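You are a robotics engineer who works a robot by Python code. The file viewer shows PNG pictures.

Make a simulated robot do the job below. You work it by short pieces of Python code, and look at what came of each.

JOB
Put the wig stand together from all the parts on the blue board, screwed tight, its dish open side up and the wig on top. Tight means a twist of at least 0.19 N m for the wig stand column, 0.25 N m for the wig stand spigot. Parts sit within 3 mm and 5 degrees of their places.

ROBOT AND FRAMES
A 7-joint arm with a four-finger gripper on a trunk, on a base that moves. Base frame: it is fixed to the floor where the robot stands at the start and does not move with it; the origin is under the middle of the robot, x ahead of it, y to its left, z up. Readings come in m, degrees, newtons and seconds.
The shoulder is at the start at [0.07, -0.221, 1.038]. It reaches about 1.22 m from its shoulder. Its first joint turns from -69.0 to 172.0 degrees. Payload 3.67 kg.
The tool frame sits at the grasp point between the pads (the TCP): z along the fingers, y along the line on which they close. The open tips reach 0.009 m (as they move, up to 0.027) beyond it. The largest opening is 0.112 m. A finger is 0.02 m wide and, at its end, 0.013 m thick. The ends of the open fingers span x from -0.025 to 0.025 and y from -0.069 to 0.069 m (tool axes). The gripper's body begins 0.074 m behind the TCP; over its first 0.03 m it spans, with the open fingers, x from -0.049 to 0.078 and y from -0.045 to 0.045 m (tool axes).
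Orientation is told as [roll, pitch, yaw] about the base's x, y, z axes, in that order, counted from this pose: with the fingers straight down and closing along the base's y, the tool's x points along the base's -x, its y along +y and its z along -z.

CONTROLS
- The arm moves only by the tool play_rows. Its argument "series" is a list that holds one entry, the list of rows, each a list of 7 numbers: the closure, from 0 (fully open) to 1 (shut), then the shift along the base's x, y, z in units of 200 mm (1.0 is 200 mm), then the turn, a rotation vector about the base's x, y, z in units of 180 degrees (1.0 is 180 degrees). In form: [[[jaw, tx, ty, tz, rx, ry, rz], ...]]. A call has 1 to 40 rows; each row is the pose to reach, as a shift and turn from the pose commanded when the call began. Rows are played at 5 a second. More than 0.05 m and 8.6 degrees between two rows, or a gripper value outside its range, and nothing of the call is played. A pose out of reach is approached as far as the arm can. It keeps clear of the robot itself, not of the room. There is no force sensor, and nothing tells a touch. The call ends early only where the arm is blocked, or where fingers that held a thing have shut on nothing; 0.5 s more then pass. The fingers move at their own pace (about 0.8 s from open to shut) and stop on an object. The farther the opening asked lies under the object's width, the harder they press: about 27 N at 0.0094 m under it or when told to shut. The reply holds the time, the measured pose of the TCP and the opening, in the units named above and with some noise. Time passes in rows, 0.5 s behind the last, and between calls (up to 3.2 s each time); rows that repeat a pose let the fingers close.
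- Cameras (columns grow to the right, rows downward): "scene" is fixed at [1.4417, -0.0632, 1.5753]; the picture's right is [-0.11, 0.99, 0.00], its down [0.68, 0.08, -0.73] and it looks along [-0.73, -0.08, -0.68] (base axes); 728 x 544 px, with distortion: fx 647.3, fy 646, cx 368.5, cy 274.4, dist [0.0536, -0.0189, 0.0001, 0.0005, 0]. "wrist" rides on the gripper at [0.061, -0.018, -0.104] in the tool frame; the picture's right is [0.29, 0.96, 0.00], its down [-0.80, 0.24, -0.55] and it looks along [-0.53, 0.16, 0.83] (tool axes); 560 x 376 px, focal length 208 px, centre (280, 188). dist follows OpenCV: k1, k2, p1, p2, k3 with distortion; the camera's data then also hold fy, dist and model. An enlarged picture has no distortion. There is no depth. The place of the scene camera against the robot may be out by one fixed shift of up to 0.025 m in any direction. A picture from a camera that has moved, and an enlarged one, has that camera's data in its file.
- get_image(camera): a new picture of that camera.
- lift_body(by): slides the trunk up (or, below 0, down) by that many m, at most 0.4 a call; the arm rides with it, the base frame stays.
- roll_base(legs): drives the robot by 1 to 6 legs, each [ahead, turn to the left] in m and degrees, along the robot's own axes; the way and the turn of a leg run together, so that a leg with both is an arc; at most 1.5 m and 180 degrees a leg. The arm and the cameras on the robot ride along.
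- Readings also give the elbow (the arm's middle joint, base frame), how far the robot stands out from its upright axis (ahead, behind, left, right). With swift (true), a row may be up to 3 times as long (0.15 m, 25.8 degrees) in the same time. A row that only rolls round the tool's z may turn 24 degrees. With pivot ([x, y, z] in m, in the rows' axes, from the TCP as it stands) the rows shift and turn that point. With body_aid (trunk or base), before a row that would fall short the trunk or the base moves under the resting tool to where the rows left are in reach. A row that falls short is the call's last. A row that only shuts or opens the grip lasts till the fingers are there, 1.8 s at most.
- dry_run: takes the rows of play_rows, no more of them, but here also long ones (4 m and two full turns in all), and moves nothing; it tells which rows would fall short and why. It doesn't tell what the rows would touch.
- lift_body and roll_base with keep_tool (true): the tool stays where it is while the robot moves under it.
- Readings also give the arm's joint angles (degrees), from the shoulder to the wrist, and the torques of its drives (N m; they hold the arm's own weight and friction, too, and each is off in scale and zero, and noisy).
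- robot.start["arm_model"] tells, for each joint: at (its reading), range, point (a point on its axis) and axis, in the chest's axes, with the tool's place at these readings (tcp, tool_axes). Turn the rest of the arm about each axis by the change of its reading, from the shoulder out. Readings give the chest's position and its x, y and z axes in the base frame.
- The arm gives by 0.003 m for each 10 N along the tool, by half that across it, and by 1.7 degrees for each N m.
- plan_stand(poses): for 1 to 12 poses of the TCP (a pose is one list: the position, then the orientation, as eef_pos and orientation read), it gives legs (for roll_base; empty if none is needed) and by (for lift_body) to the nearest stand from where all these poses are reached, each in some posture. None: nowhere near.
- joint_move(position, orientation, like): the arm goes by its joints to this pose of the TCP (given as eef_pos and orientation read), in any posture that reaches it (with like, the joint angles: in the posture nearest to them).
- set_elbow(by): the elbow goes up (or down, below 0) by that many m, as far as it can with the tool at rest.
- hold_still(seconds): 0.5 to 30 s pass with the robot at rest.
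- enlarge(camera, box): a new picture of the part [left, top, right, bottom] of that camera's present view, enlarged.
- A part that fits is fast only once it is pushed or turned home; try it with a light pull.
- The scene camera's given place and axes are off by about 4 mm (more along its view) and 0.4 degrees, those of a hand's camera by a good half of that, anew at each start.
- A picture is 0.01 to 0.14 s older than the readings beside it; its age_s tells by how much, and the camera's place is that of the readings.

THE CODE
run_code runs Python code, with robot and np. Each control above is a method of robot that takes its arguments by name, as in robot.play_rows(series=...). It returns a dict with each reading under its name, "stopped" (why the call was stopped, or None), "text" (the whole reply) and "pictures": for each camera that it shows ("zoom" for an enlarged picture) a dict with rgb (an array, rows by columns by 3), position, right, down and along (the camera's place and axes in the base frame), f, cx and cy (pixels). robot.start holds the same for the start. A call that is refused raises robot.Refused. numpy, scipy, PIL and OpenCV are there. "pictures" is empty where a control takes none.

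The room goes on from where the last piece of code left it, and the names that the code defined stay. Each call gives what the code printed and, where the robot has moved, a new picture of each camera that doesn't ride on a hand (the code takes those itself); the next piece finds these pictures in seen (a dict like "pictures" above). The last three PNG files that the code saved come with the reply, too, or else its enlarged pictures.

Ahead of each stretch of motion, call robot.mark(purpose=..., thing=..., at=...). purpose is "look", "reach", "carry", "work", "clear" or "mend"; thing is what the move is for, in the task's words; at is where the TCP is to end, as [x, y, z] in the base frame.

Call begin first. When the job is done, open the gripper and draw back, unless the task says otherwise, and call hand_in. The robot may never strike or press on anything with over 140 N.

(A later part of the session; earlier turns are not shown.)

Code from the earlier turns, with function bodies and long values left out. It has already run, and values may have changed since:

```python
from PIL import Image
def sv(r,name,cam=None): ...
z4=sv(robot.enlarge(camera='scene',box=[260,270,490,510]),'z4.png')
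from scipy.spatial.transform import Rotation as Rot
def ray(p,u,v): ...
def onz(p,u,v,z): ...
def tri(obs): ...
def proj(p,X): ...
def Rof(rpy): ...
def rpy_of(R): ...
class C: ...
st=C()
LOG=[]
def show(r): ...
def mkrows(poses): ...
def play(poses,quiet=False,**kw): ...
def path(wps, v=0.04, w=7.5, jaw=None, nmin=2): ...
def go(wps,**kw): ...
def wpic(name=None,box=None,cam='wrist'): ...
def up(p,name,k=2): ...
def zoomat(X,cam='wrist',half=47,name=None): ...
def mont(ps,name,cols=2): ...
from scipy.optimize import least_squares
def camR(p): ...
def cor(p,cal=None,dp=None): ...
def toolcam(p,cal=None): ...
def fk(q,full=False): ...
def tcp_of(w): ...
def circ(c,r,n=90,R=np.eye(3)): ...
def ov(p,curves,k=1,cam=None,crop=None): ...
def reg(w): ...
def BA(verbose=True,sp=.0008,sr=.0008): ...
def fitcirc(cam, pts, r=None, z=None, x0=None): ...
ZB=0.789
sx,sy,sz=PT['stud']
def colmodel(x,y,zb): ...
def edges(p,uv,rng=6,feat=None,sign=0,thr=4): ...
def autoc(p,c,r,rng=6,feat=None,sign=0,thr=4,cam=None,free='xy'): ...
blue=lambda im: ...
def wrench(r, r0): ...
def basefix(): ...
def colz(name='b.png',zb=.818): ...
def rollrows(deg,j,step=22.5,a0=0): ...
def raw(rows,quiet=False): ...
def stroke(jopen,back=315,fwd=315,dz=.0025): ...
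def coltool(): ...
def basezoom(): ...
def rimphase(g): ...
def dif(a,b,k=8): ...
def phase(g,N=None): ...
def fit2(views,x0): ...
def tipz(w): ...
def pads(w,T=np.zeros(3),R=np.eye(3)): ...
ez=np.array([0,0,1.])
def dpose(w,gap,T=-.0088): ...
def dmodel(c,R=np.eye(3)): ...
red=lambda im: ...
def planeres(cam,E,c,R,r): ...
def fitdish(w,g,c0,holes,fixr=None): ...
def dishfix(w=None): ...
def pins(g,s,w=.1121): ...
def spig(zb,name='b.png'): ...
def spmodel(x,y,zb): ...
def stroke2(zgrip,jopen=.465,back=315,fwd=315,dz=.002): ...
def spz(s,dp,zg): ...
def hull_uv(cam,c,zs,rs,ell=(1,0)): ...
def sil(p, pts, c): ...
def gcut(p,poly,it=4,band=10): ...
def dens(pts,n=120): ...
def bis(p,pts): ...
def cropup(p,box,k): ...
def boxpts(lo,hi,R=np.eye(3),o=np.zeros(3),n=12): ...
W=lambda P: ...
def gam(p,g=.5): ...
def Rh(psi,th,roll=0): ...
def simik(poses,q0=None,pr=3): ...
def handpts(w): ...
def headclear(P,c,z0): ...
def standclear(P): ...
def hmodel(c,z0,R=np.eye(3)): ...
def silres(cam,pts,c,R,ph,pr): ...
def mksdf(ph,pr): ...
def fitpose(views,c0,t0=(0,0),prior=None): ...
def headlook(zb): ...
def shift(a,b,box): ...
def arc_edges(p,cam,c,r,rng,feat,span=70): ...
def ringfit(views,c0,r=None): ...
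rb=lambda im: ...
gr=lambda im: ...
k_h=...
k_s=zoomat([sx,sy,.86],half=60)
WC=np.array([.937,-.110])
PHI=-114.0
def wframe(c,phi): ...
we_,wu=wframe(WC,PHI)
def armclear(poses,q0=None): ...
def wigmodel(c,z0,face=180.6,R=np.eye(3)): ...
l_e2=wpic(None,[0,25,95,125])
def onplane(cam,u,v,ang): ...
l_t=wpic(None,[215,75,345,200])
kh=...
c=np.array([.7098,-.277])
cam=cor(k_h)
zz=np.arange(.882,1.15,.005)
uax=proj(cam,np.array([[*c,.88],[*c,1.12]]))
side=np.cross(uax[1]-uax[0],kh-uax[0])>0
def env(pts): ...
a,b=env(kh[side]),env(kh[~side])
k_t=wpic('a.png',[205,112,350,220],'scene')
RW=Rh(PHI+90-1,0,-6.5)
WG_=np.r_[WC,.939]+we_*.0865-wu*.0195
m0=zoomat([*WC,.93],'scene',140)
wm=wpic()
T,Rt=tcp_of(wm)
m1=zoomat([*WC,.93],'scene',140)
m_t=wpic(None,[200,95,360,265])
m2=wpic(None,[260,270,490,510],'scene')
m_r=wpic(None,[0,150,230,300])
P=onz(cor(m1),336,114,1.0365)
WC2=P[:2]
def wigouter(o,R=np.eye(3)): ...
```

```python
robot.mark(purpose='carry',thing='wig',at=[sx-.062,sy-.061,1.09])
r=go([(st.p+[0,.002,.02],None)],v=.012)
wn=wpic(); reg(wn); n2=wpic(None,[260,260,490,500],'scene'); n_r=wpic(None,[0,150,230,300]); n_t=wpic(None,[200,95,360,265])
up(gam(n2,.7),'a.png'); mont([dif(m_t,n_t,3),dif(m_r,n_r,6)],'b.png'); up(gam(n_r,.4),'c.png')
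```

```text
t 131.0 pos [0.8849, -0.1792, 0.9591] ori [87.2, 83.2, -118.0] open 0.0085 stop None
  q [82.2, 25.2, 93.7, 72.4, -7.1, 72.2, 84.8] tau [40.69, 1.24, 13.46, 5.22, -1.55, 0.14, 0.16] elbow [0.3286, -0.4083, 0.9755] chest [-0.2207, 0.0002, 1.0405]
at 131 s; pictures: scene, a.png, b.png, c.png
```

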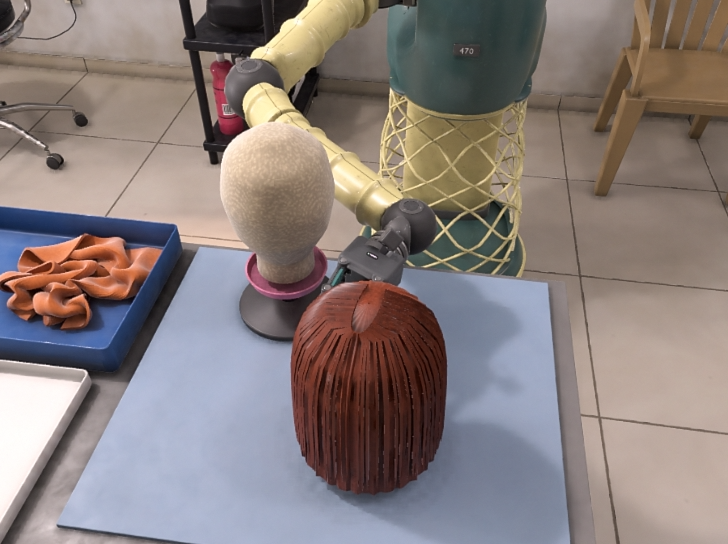

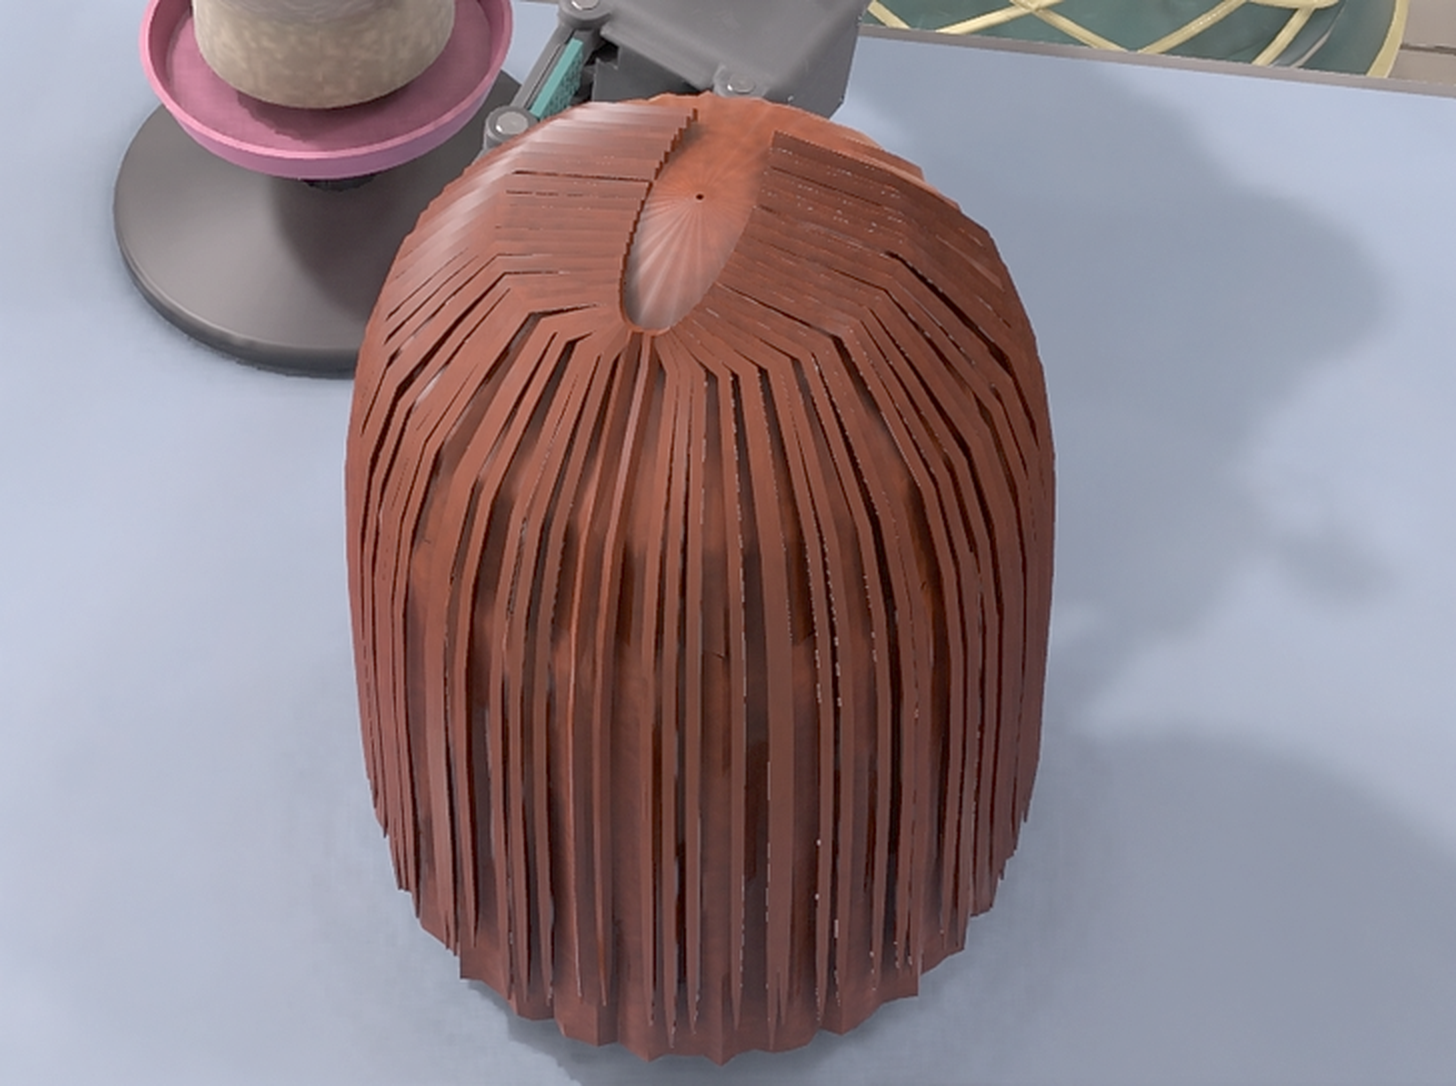

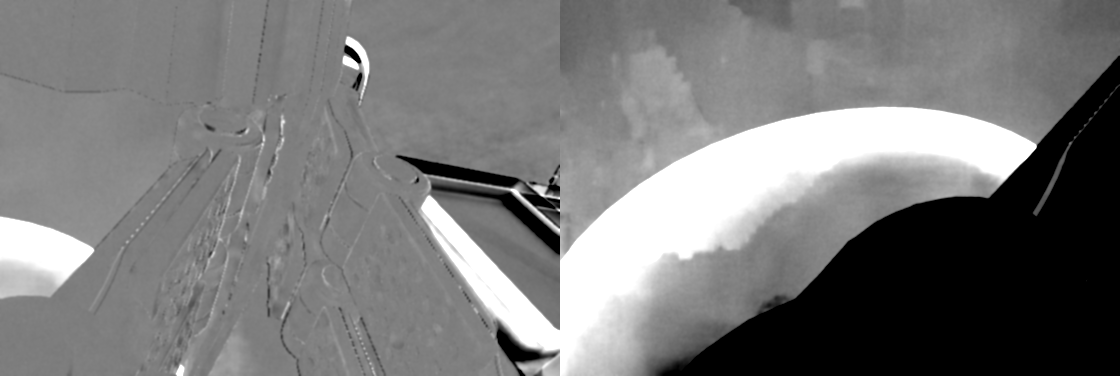

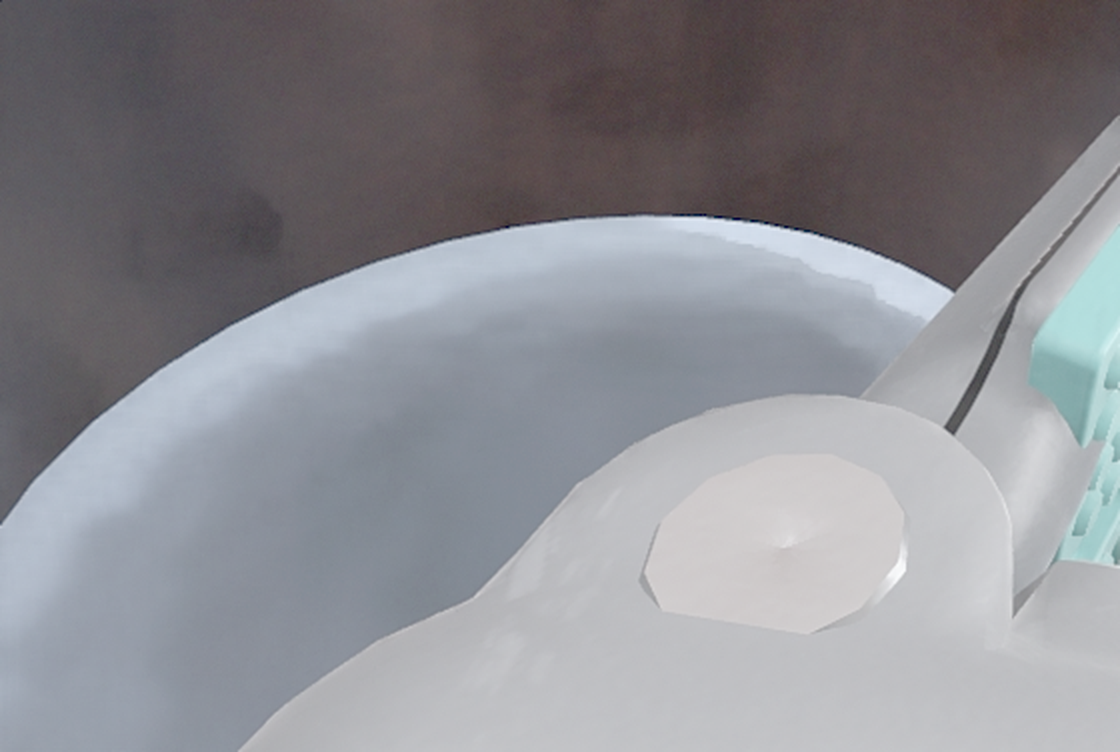

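```python
W0=np.r_[WC,ZB]
jz=np.array([(532,963),(600,990),(640,1003),(680,1007),(730,1014),(798,1007),(905,958),(970,910),(1005,862)])/2
JAG=np.array([onz(cor(z4),u,v,ZB) for u,v in jz])-W0; CROWN=onz(cor(z4),731/2,177/2,1.0365)-W0
jn=np.array([(460,979),(524,1016),(565,1036),(597,1045),(650,1061),(722,1064),(843,1034),(918,995),(964,951)])/2
ringn=np.array([(3,520),(100,415),(230,327),(400,252),(520,225),(655,214),(800,232),(880,257),(950,292)])/2
def fitwig(pts,rings,o0,R0_=np.eye(3)):
    def f(x):
        R=Rot.from_rotvec(x[3:]).as_matrix()@R0_; res=[(proj(cam,x[:3]+np.atleast_2d(P)@R.T)-uv).ravel() for cam,P,uv in pts]
        res+=[planeres(cam,E,x[:3],R,.0875) for cam,E in rings]; return np.concatenate(res)
    s=least_squares(f,np.r_[o0,0,0,0],x_scale=[1e-3]*3+[1e-2]*3,loss='soft_l1'); R=Rot.from_rotvec(s.x[3:]).as_matrix()@R0_
    print('o',s.x[:3],'rpy',Rot.from_matrix(R).as_euler('ZYX',degrees=True)[::-1],'axis',R[:,2],'res',np.abs(s.fun).mean().round(2),np.abs(s.fun).max().round(2),'sd',np.sqrt(np.diag(np.linalg.inv(s.jac.T@s.jac)))); return s.x[:3],R
wo,wR=fitwig([(cor(n2),JAG,jn),(cor(n2),CROWN,np.array([699,197])/2)],[(cor(n_r),ringn)],np.r_[WC2,ZB+.02])
fitwig([(cor(n2),JAG,jn),(cor(n2),CROWN,np.array([699,197])/2)],[],np.r_[WC2,ZB+.02])
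T,Rt=tcp_of(wn); Tm=(T+r['eef_pos']+st.p)/3; wot=(wo-Tm)@Rt; wRt=Rt.T@wR; print(T,Tm,wot)
# level the wig
ax=(st.R@wRt)[:,2]; v=np.cross(ax,ez); RL=Rot.from_rotvec(v).as_matrix()@st.R
HEAD=np.array([.7100,-.2771])
RF=Rot.from_rotvec([0,0,np.radians(20)]).as_matrix()@RL
pHov=np.r_[HEAD,1.135]-RF@wot
pp=path([(st.p+[0,.012,.12],RL),(st.p+[-.012,.008,.26],None),(np.r_[pHov[:2]+[.11,.095],pHov[2]+.012],Rot.from_rotvec([0,0,np.radians(10)]).as_matrix()@RL),(pHov+[.02,.015,.016],RF),(pHov,RF)],v=.03,w=4)
print(len(pp),robot.dry_run(series=[mkrows(pp+[(1,pHov+[0,0,-.2],RF)])])['text']); armclear(pp[::2]+[(1,pHov+[0,0,-.2],RF)])
print([round(float(headclear(circ(p+R@wot,.1,60,R@wRt),HEAD,.882).min()),3) for j,p,R in pp])
```

```text
o [ 0.9502 -0.1139  0.8084] rpy [  0.8733  -0.4865 -10.109 ] axis [-0.011  -0.0135  0.9998] res 0.44 2.15 sd [0.0002 0.0003 0.0005 0.0025 0.0045 0.0039]
o [ 0.9517 -0.1138  0.8116] rpy [  0.7359  -0.0992 -10.0956] axis [-0.004  -0.0123  0.9999] res 0.53 1.91 sd [0.0019 0.0006 0.0042 0.0039 0.0096 0.0056]
[ 0.8845 -0.1793  0.9572] [ 0.8845 -0.1792  0.9584] [-0.1378 -0.1052  0.0325]
20 every row is in reach
0 [ 0.884 -0.177  0.975] [83. 25. 94. 73. -6. 72. 84.] elbow [ 0.33 -0.41  0.99] fore 0.040 hand 0.049 stand 0.089
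1 [ 0.884 -0.169  1.034] [87. 25. 95. 73. -3. 73. 79.] elbow [ 0.34 -0.41  1.01] fore 0.038 hand 0.048 stand 0.133
2 [ 0.884 -0.167  1.094] [90. 25. 97. 73.  1. 73. 75.] elbow [ 0.34 -0.4   1.04] fore 0.046 hand 0.053 stand 0.172
3 [ 0.88  -0.168  1.158] [94. 24. 98. 72.  4. 73. 71.] elbow [ 0.34 -0.4   1.08] fore 0.066 hand 0.076 stand 0.213
4 [ 0.873 -0.171  1.213] [97. 24. 99. 72.  7. 74. 68.] elbow [ 0.33 -0.4   1.1 ] fore 0.095 hand 0.107 stand 0.252
5 [ 0.852 -0.19   1.255] [ 99.  28. 101.  76.  10.  72.  64.] elbow [ 0.32 -0.43  1.12] fore 0.120 hand 0.118 stand 0.285
6 [ 0.811 -0.234  1.289] [100.  35. 103.  84.  15.  70.  61.] elbow [ 0.29 -0.49  1.13] fore 0.153 hand 0.125 stand 0.315
7 [ 0.769 -0.276  1.3  ] [100.  43. 105.  91.  19.  67.  58.] elbow [ 0.25 -0.55  1.12] fore 0.179 hand 0.129 stand 0.321
8 [ 0.724 -0.317  1.302] [100.  51. 106.  98.  24.  62.  56.] elbow [ 0.2  -0.6   1.11] fore 0.206 hand 0.141 stand 0.328
9 [ 0.681 -0.352  1.296] [100.  58. 107. 104.  28.  58.  54.] elbow [ 0.15 -0.64  1.1 ] fore 0.235 hand 0.155 stand 0.337
10 [ 0.672 -0.359  1.087] [ 83.  64. 104. 113.   7.  54.  71.] elbow [ 0.11 -0.67  1.02] fore 0.145 hand -0.003 stand 0.144
[0.159, 0.152, 0.149, 0.136, 0.126, 0.118, 0.111, 0.106, 0.104, 0.099, 0.085, 0.066, 0.05, 0.038, 0.029, 0.025, 0.03, 0.042, 0.053, 0.053]
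at 131 s; pictures: scene
```

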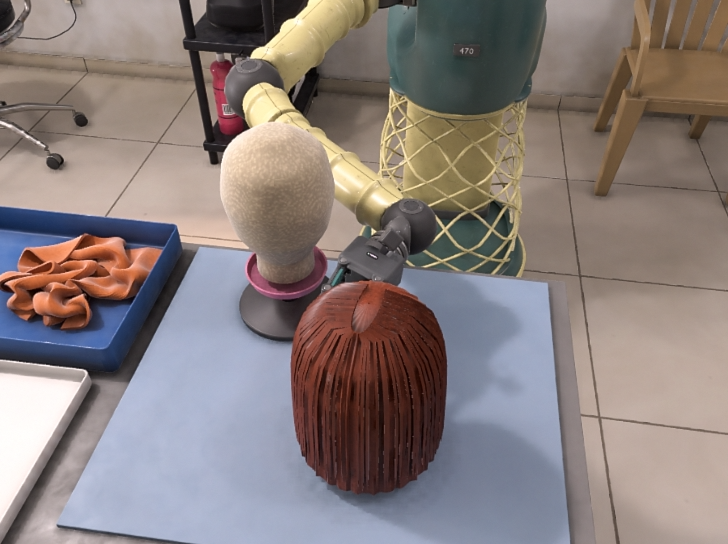

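```python
pHov2=np.r_[HEAD,1.098]-RF@wot
pp=path([(st.p+[0,.012,.12],RL),(st.p+[-.012,.008,.26],None),(np.r_[pHov[:2]+[.11,.095],pHov[2]+.012],Rot.from_rotvec([0,0,np.radians(10)]).as_matrix()@RL),(pHov+[.025,.02,.016],RF),(pHov+[.002,.002,-.005],RF),(pHov2,RF)],v=.03,w=4)
print(min(float(headclear(circ(p+R@wot,.087,60,R@wRt),HEAD,.882).min()) for j,p,R in pp))
r=play(pp)
def wiglook(name='a.png'):
    w=wpic(); reg(w); T,Rt=tcp_of(w); Tm=(T+st.last['eef_pos'])/2; o=Tm+Rt@wot; R=Rt@wRt; print('tcp',T,st.p,'wig',o,R[:,2])
    g=wpic(None,[120,20,440,260],'scene'); Image.fromarray(ov(gam(g,.7),[o+JAG@R.T,circ([*HEAD,.882+.145],.082,100)],2)).save(name); return w,g,o,R
wp,p_g,o,R=wiglook(); p_r=wpic(None,[0,150,230,300]); p_t=wpic(None,[200,95,360,265]); up(gam(wp,.5),'b.png'); up(gam(p_r,.45),'c.png'); p_d=zoomat([sx,sy,.90],'scene',75); rp=st.last
```

```text
0.02041183896288775
t 136.1 pos [0.6707, -0.3589, 1.2498] ori [86.1, 81.7, -98.8] open 0.0085 stop None
  q [96.0, 60.6, 106.7, 108.1, 24.3, 57.2, 57.5] tau [28.2, -2.32, 14.65, 0.13, -1.26, -0.63, -0.06] elbow [0.1285, -0.6564, 1.0808] chest [-0.2207, -0.0002, 1.0407]
tcp [ 0.6705 -0.3589  1.248 ] [ 0.6718 -0.3587  1.2497] wig [ 0.7086 -0.2781  1.0968] [0.0012 0.0049 1.    ]
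at 136 s; pictures: scene, a.png, b.png, c.png
```

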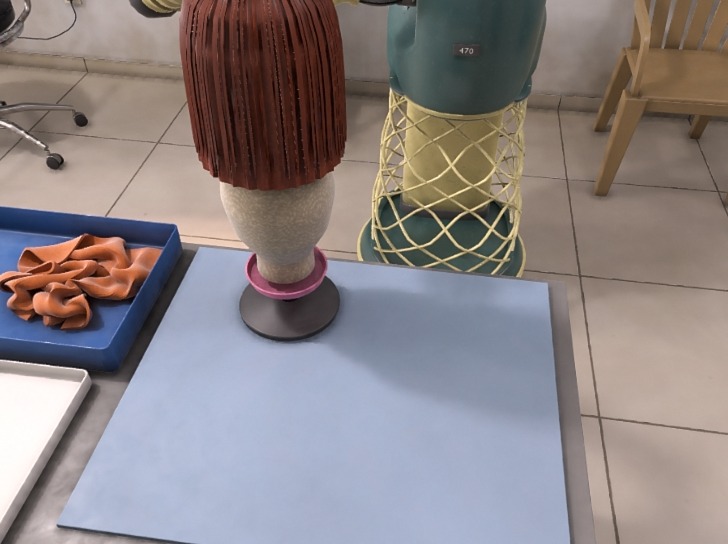

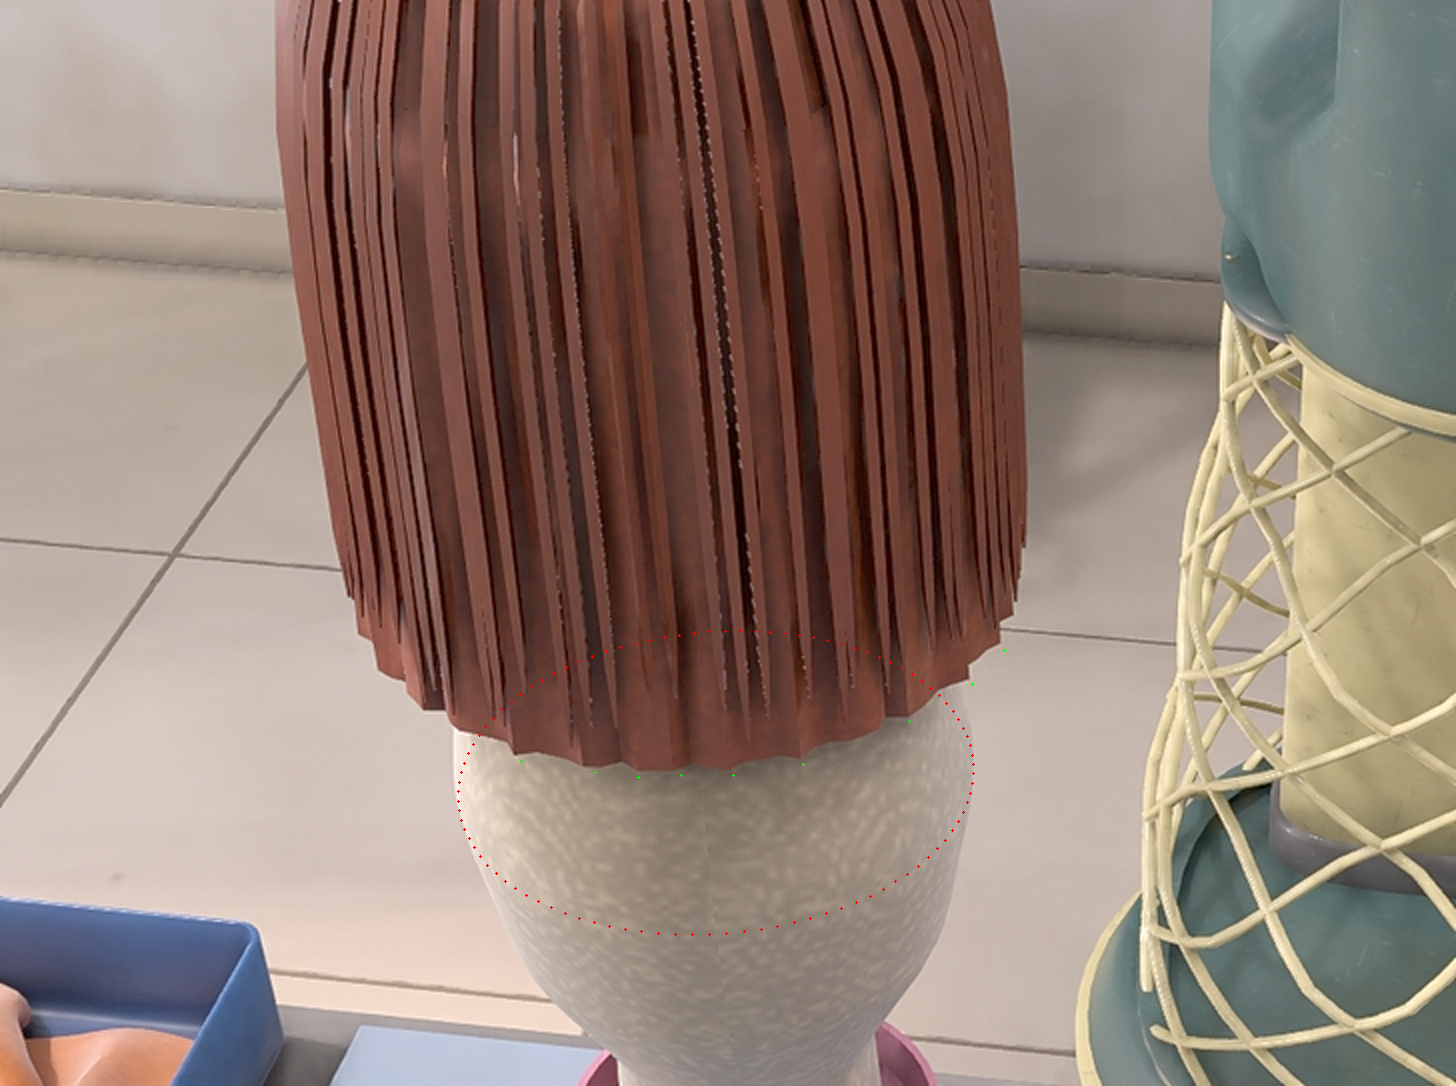

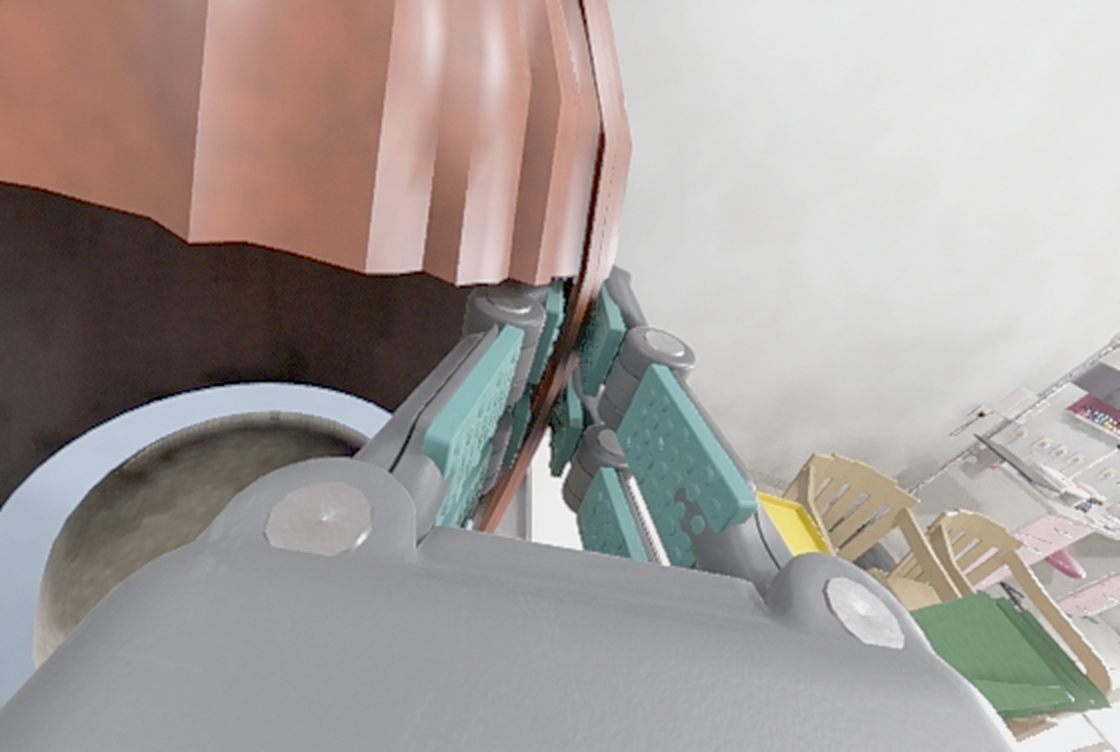

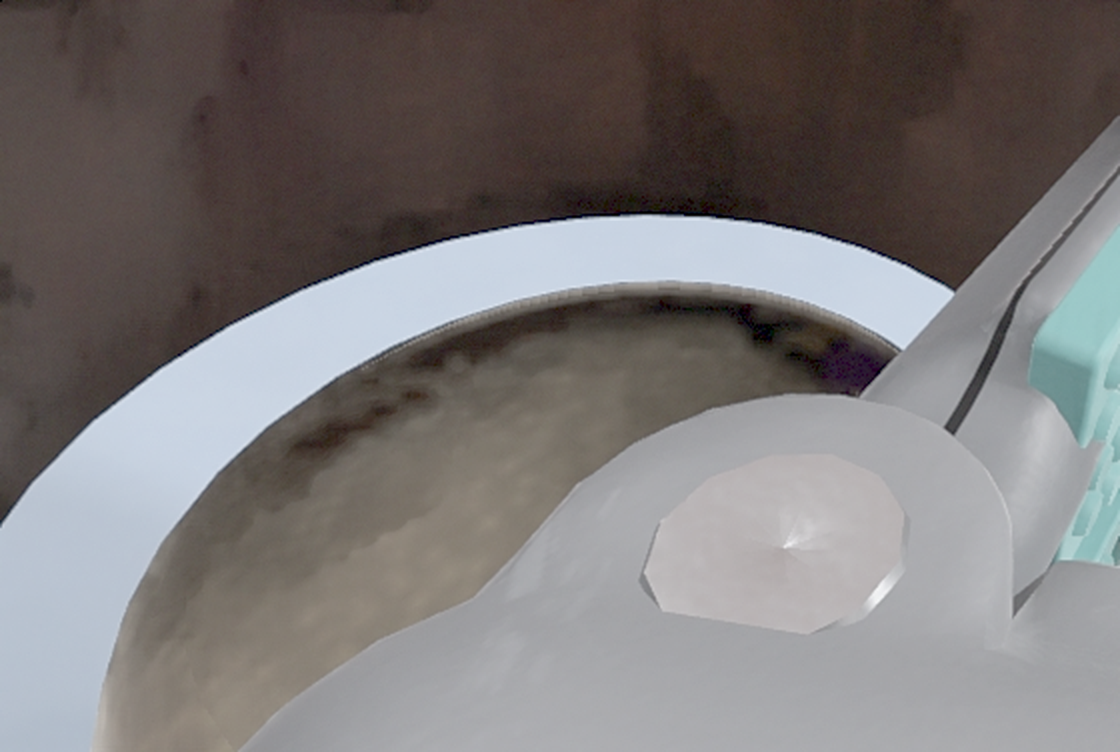

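```python
prof_h=np.array([0,.003,.02,.038,.044,.048,.06,.07,.08,.09,.10,.12,.135,.148,.16,.175,.19,.20,.21,.215,.22,.225,.23,.24,.245]); prof_r=np.array([.044,.0457,.0455,.045,.048,.0503,.056,.062,.067,.0705,.0739,.0788,.0811,.0818,.0812,.0793,.0764,.0739,.0699,.067,.0622,.0562,.0487,.027,0]); SDF=mksdf(prof_h,prof_r)
jp=np.array([(514,755),(588,766),(637,770),(683,768),(730,768),(801,758),(907,717),(969,680),(1001,643)])/2
wo2,wR2=fitwig([(cor(p_g),JAG,jp)],[(cor(p_r),ringn)],o,R)
hsil=np.array([(96,735),(128,603),(200,492),(310,395),(450,323),(600,285),(700,282),(800,301),(895,347)])/2
s=least_squares(lambda x:silres(cor(p_r),hsil,np.r_[x,.8815],np.eye(3),prof_h,prof_r),HEAD,jac=lambda x:np.array([(silres(cor(p_r),hsil,np.r_[x+d,.8815],np.eye(3),prof_h,prof_r)-silres(cor(p_r),hsil,np.r_[x-d,.8815],np.eye(3),prof_h,prof_r))/6e-4 for d in np.eye(2)*3e-4]).T); print('head in wrist',s.x,s.fun)
print('ring in wrist',fitcirc(cor(p_r),ringn,r=.0875,z=1.097,x0=HEAD))
fitpose([(cor(k_h),kh[::10]),(cor(k_s),np.array([(400,60),(366,155),(385,225),(470,293),(600,358),(760,393),(850,368),(900,255),(965,132),(1110,18)])/2)],[*HEAD,.882])
def finger(w):
    # inner (-y) fingers: back outline with rounded tip, and knuckle
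    t=tipz(w)-.001; prof=[(0,t),(.008,t),(.0115,t-.0015),(.013,t-.005),(.0125,t-.012),(.014,t-.022),(.016,t-.032),(.018,t-.042)]
    prof+=[(.0132+.0095*np.cos(k),t+.001-.0516+.0095*np.sin(k)) for k in np.linspace(-1.5,1.5,12)]
    return np.array([[x,-w/2-a,z] for a,z in prof for x in np.linspace(-.026,.026,9)])
e_out=-(RF@np.array([0,wot[1],wot[2]]))*[1,1,0]; e_out=(st.p+RF@[0,0,.005]-np.r_[HEAD,0])*[1,1,0]; e_out/=np.linalg.norm(e_out); print(e_out)
for offs in (0,.002,.004):
    print(offs,[(hb_,round(float(headclear(np.r_[HEAD,.882+hb_]+e_out*offs-RF@wot+finger(.0085)@RF.T,HEAD,.882).min())*1000,1)) for hb_ in (.1,.09,.08,.07,.06,.05,.04,.03,.02)])
```

```text
o [ 0.7075 -0.2786  1.0975] rpy [-0.1287 -0.2748  9.8818] axis [-0.0051  0.0014  1.    ] res 0.55 2.83 sd [0.0004 0.0004 0.0014 0.0095 0.0148 0.0053]
head in wrist [ 0.705  -0.2789] [-1.3471 -0.0495  0.3203  0.1912 -0.0438  0.433   0.4444 -0.3401 -1.3726]
ring in wrist (array([ 0.7084, -0.2782,  1.097 ,  0.0875]), np.float64(0.0004918398393604639))
c [ 0.7094 -0.2768  0.8831] tilt [-0.0109  0.5721] res 0.65 2.14
[-0.3751 -0.927   0.    ]
0 [(0.1, 9.4), (0.09, 3.6), (0.08, -0.6), (0.07, -3.4), (0.06, -5.5), (0.05, -7.4), (0.04, -8.7), (0.03, -10.2), (0.02, -11.5)]
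0.002 [(0.1, 10.8), (0.09, 5.3), (0.08, 1.4), (0.07, -1.5), (0.06, -3.5), (0.05, -5.4), (0.04, -6.8), (0.03, -8.2), (0.02, -9.6)]
0.004 [(0.1, 12.3), (0.09, 7.0), (0.08, 3.2), (0.07, 0.5), (0.06, -1.7), (0.05, -3.4), (0.04, -4.8), (0.03, -6.3), (0.02, -7.6)]
at 136 s; pictures: none, as the robot has not moved
```

```python
p0=st.p+[.0018,.0013,0]
robot.mark(purpose='carry',thing='wig',at=list(p0+[0,0,-.135]))
r=play([(1,p0+[0,0,-z],st.R) for z in (.006,.018,.032,.046,.060,.074,.088,.10,.108)])
wq,q_g,o,R=wiglook(); q_t=wpic(None,[200,95,360,265]); up(gam(wq,.5),'b.png'); q_d=zoomat([sx,sy,.90],'scene',75)
print('neck',shift(p_d,q_d,[270,290,460,365]),'dish',shift(p_d,q_d,[220,400,520,470]),wrench(r,rp)); mont([dif(p_t,q_t,3),dif(p_d,q_d,3)],'c.png')
```

```text
t 138.4 pos [0.6741, -0.3568, 1.1417] ori [86.4, 81.7, -98.6] open 0.0085 stop None
  q [87.9, 62.7, 104.4, 111.6, 13.0, 55.2, 66.6] tau [28.56, 2.39, 15.06, 2.65, -1.32, -0.54, 0.07] elbow [0.118, -0.6658, 1.043] chest [-0.2206, -0.0002, 1.0404]
tcp [ 0.6748 -0.3566  1.1398] [ 0.6736 -0.3574  1.1417] wig [ 0.7129 -0.2757  0.9888] [-0.0021  0.0042  1.    ]
neck (array([0.03, 0.03], dtype=float32), 0.99) dish (array([-0.02,  0.04], dtype=float32), 0.94) [13.0386  5.1149  2.2172 -0.0843  0.6627 -1.2476]
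at 138 s; pictures: scene, a.png, b.png, c.png
```

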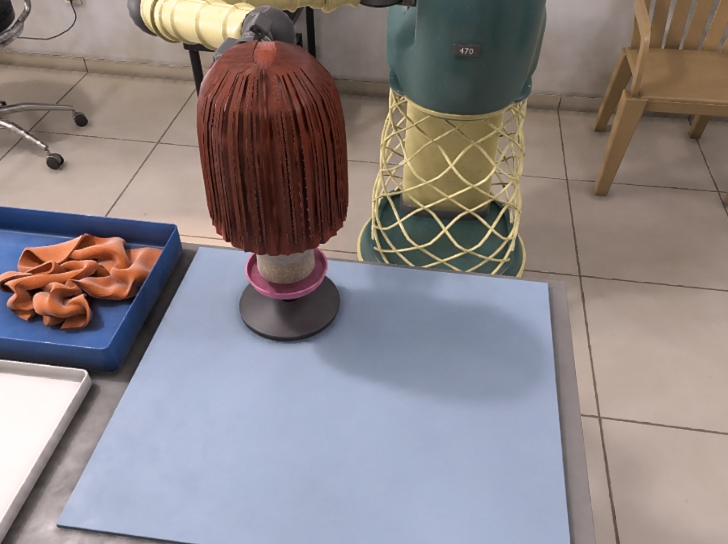

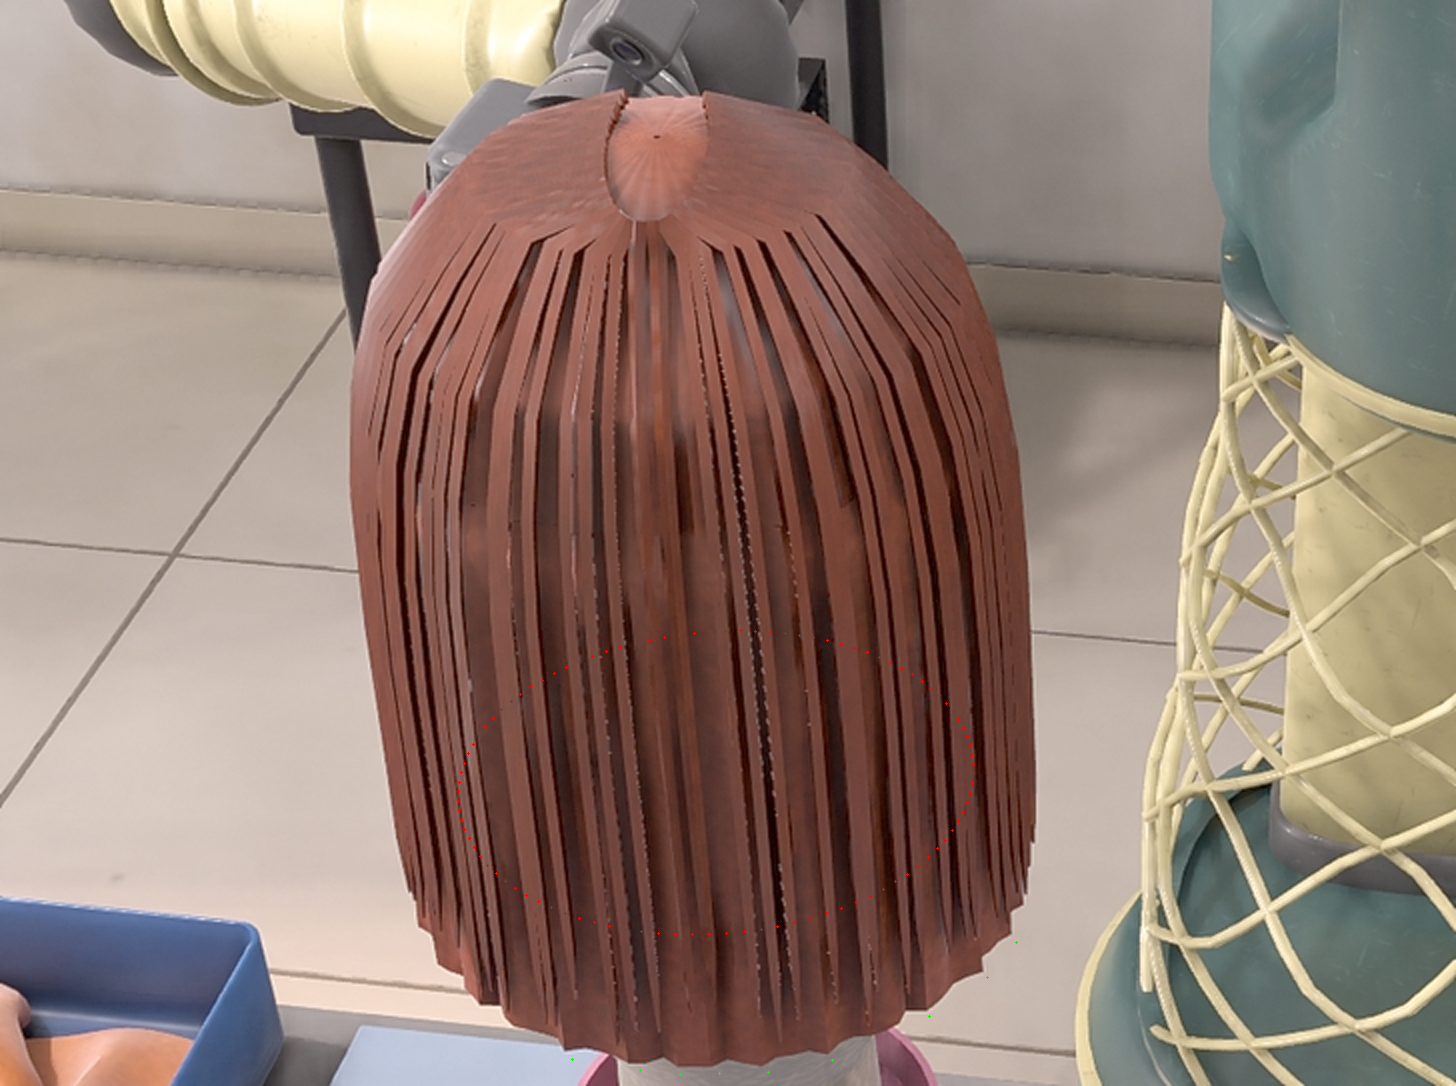

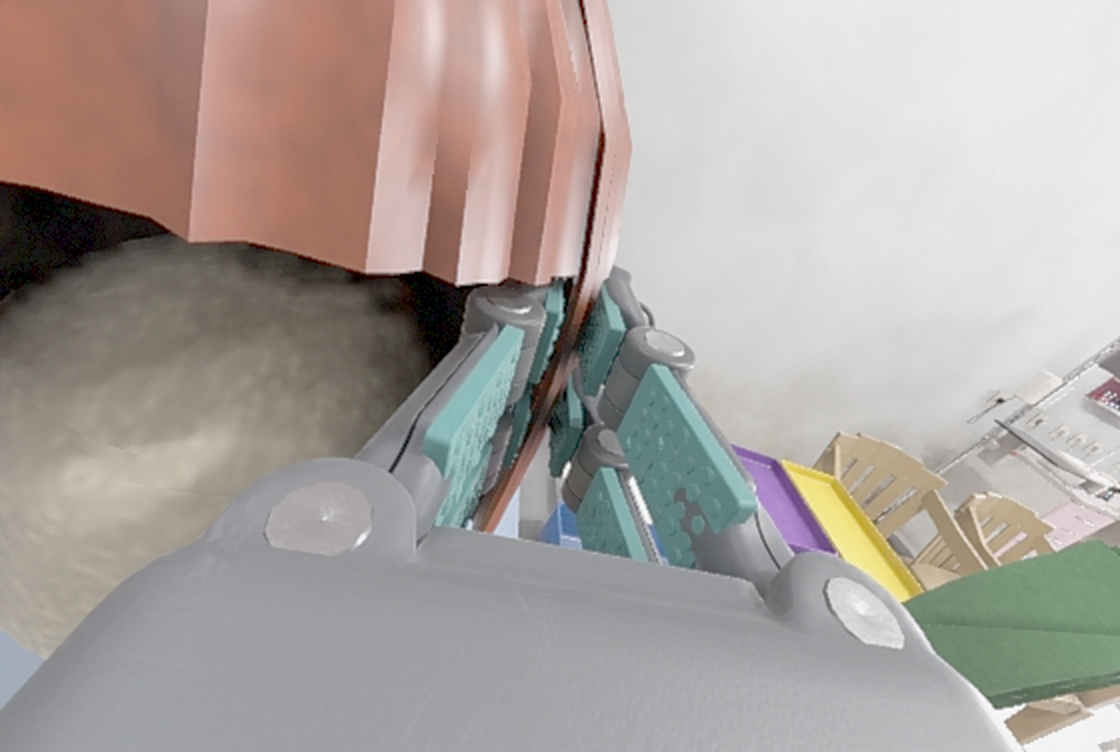

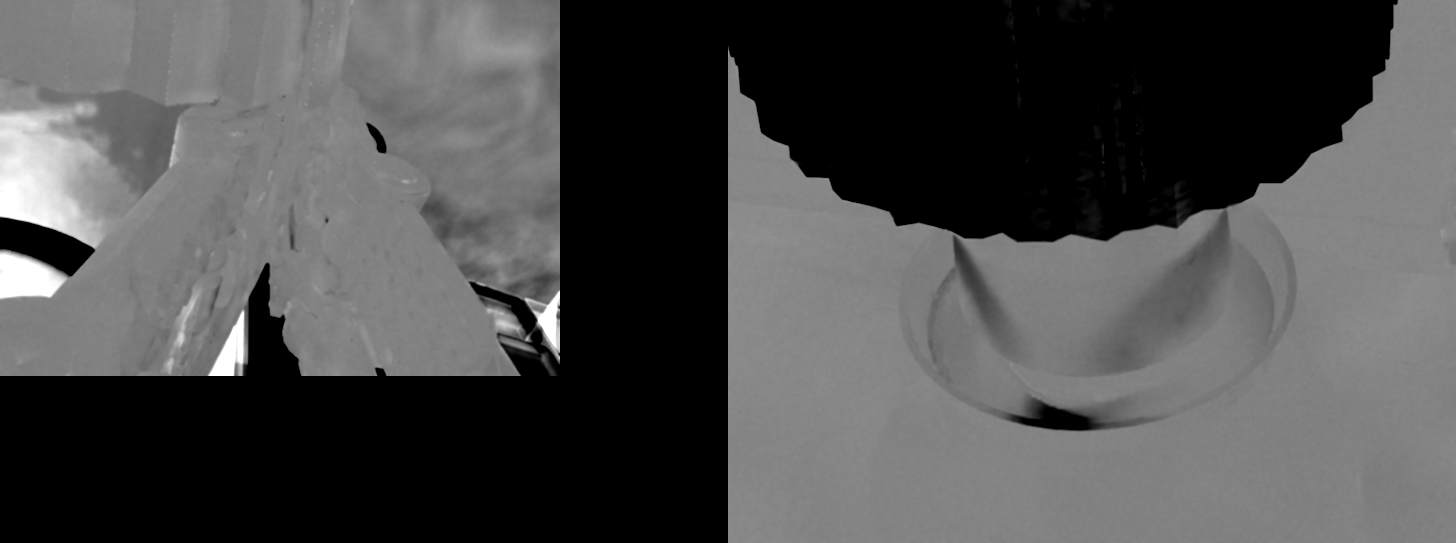

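```python
jq=np.array([(566,1050),(637,1060),(679,1064),(719,1060),(767,1064),(831,1053),(926,1009),(982,971),(1010,937)])/2
wo3,wR3=fitwig([(cor(q_g),JAG,jq),(cor(q_g),CROWN,np.array([657,136])/2)],[(cor(dict(p_r,position=wq['position'],right=wq['right'],down=wq['down'],along=wq['along'])),ringn)],o,R)
cur=np.r_[wo3[:2]+wR3[:2,2]*.08,wo3[2]]; print(cur)
shiftc=st.p-(cur-RF@wot)   # command minus actual
def tcp_at(hem,offs=.003): return np.r_[HEAD,.882+hem]+e_out*offs-RF@wot
zt=RF[:,2]*[1,1,0]; zt/=np.linalg.norm(zt); yt=RF[:,1]
rel=[]
for hem in (.076,.07,.062,.054,.046,.038,.03,.022,.014,.006):
    for d in np.arange(0,.08,.001):
        p=tcp_at(hem)+yt*.0035-zt*d
        if headclear(p+finger(.0155)@RF.T,HEAD,.882).min()>.0015: break
    top=p+RF@[.025,-.0155/2-.008,tipz(.0155)-.003]
    rel.append((hem,d)); print(hem,round(d,3),'finger top radius',round(np.hypot(*(top[:2]-HEAD)),4),'hand',round(headclear(p+handpts(.0155)[:432]@RF.T,HEAD,.882).min(),3))
print(shiftc)
pA=tcp_at(.078)+shiftc
robot.mark(purpose='carry',thing='wig',at=list(pA))
r=go([(pA,None)],v=.012)
wr_,r_g,o,R=wiglook(); r_t=wpic(None,[200,95,360,265]); up(gam(wr_,.5),'b.png'); r_d=zoomat([sx,sy,.90],'scene',75)
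print('neck',shift(p_d,r_d,[270,325,460,370]),'dish',shift(p_d,r_d,[220,400,520,470]),wrench(r,LOG[-2][3])); mont([dif(p_t,r_t,3),dif(p_d,r_d,3)],'c.png')
```

```text
o [ 0.7114 -0.2762  0.9887] rpy [-0.0892 -1.6044 10.0212] axis [-0.0279 -0.0034  0.9996] res 0.6 2.08 sd [0.0003 0.0004 0.0011 0.0052 0.0126 0.0052]
[ 0.7092 -0.2765  0.9887]
0.076 0.004 finger top radius 0.0728 hand 0.047
0.07 0.01 finger top radius 0.074 hand 0.051
0.062 0.016 finger top radius 0.0757 hand 0.055
0.054 0.02 finger top radius 0.0771 hand 0.058
0.046 0.023 finger top radius 0.0782 hand 0.06
0.038 0.026 finger top radius 0.0795 hand 0.062
0.03 0.028 finger top radius 0.0803 hand 0.063
0.022 0.031 finger top radius 0.0817 hand 0.065
0.014 0.033 finger top radius 0.0827 hand 0.067
0.006 0.035 finger top radius 0.0837 hand 0.068
[0.0026 0.0007 0.0013]
t 139.6 pos [0.6717, -0.3618, 1.1121] ori [85.8, 81.8, -99.1] open 0.0085 stop None
  q [85.9, 63.5, 103.6, 112.3, 10.0, 54.2, 69.2] tau [28.45, 4.13, 15.65, 2.91, -1.42, -0.12, 0.09] elbow [0.1119, -0.6735, 1.032] chest [-0.2207, -0.0001, 1.0404]
tcp [ 0.6741 -0.361   1.1112] [ 0.6733 -0.3608  1.1129] wig [ 0.7109 -0.28    0.9598] [0.0003 0.002  1.    ]
neck (array([-0.18,  0.12], dtype=float32), 0.94) dish (array([-0.24,  0.11], dtype=float32), 0.81) [ 3.6324  1.5297  0.1434 -0.0148  0.0856  0.0366]
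at 140 s; pictures: scene, a.png, b.png, c.png
```

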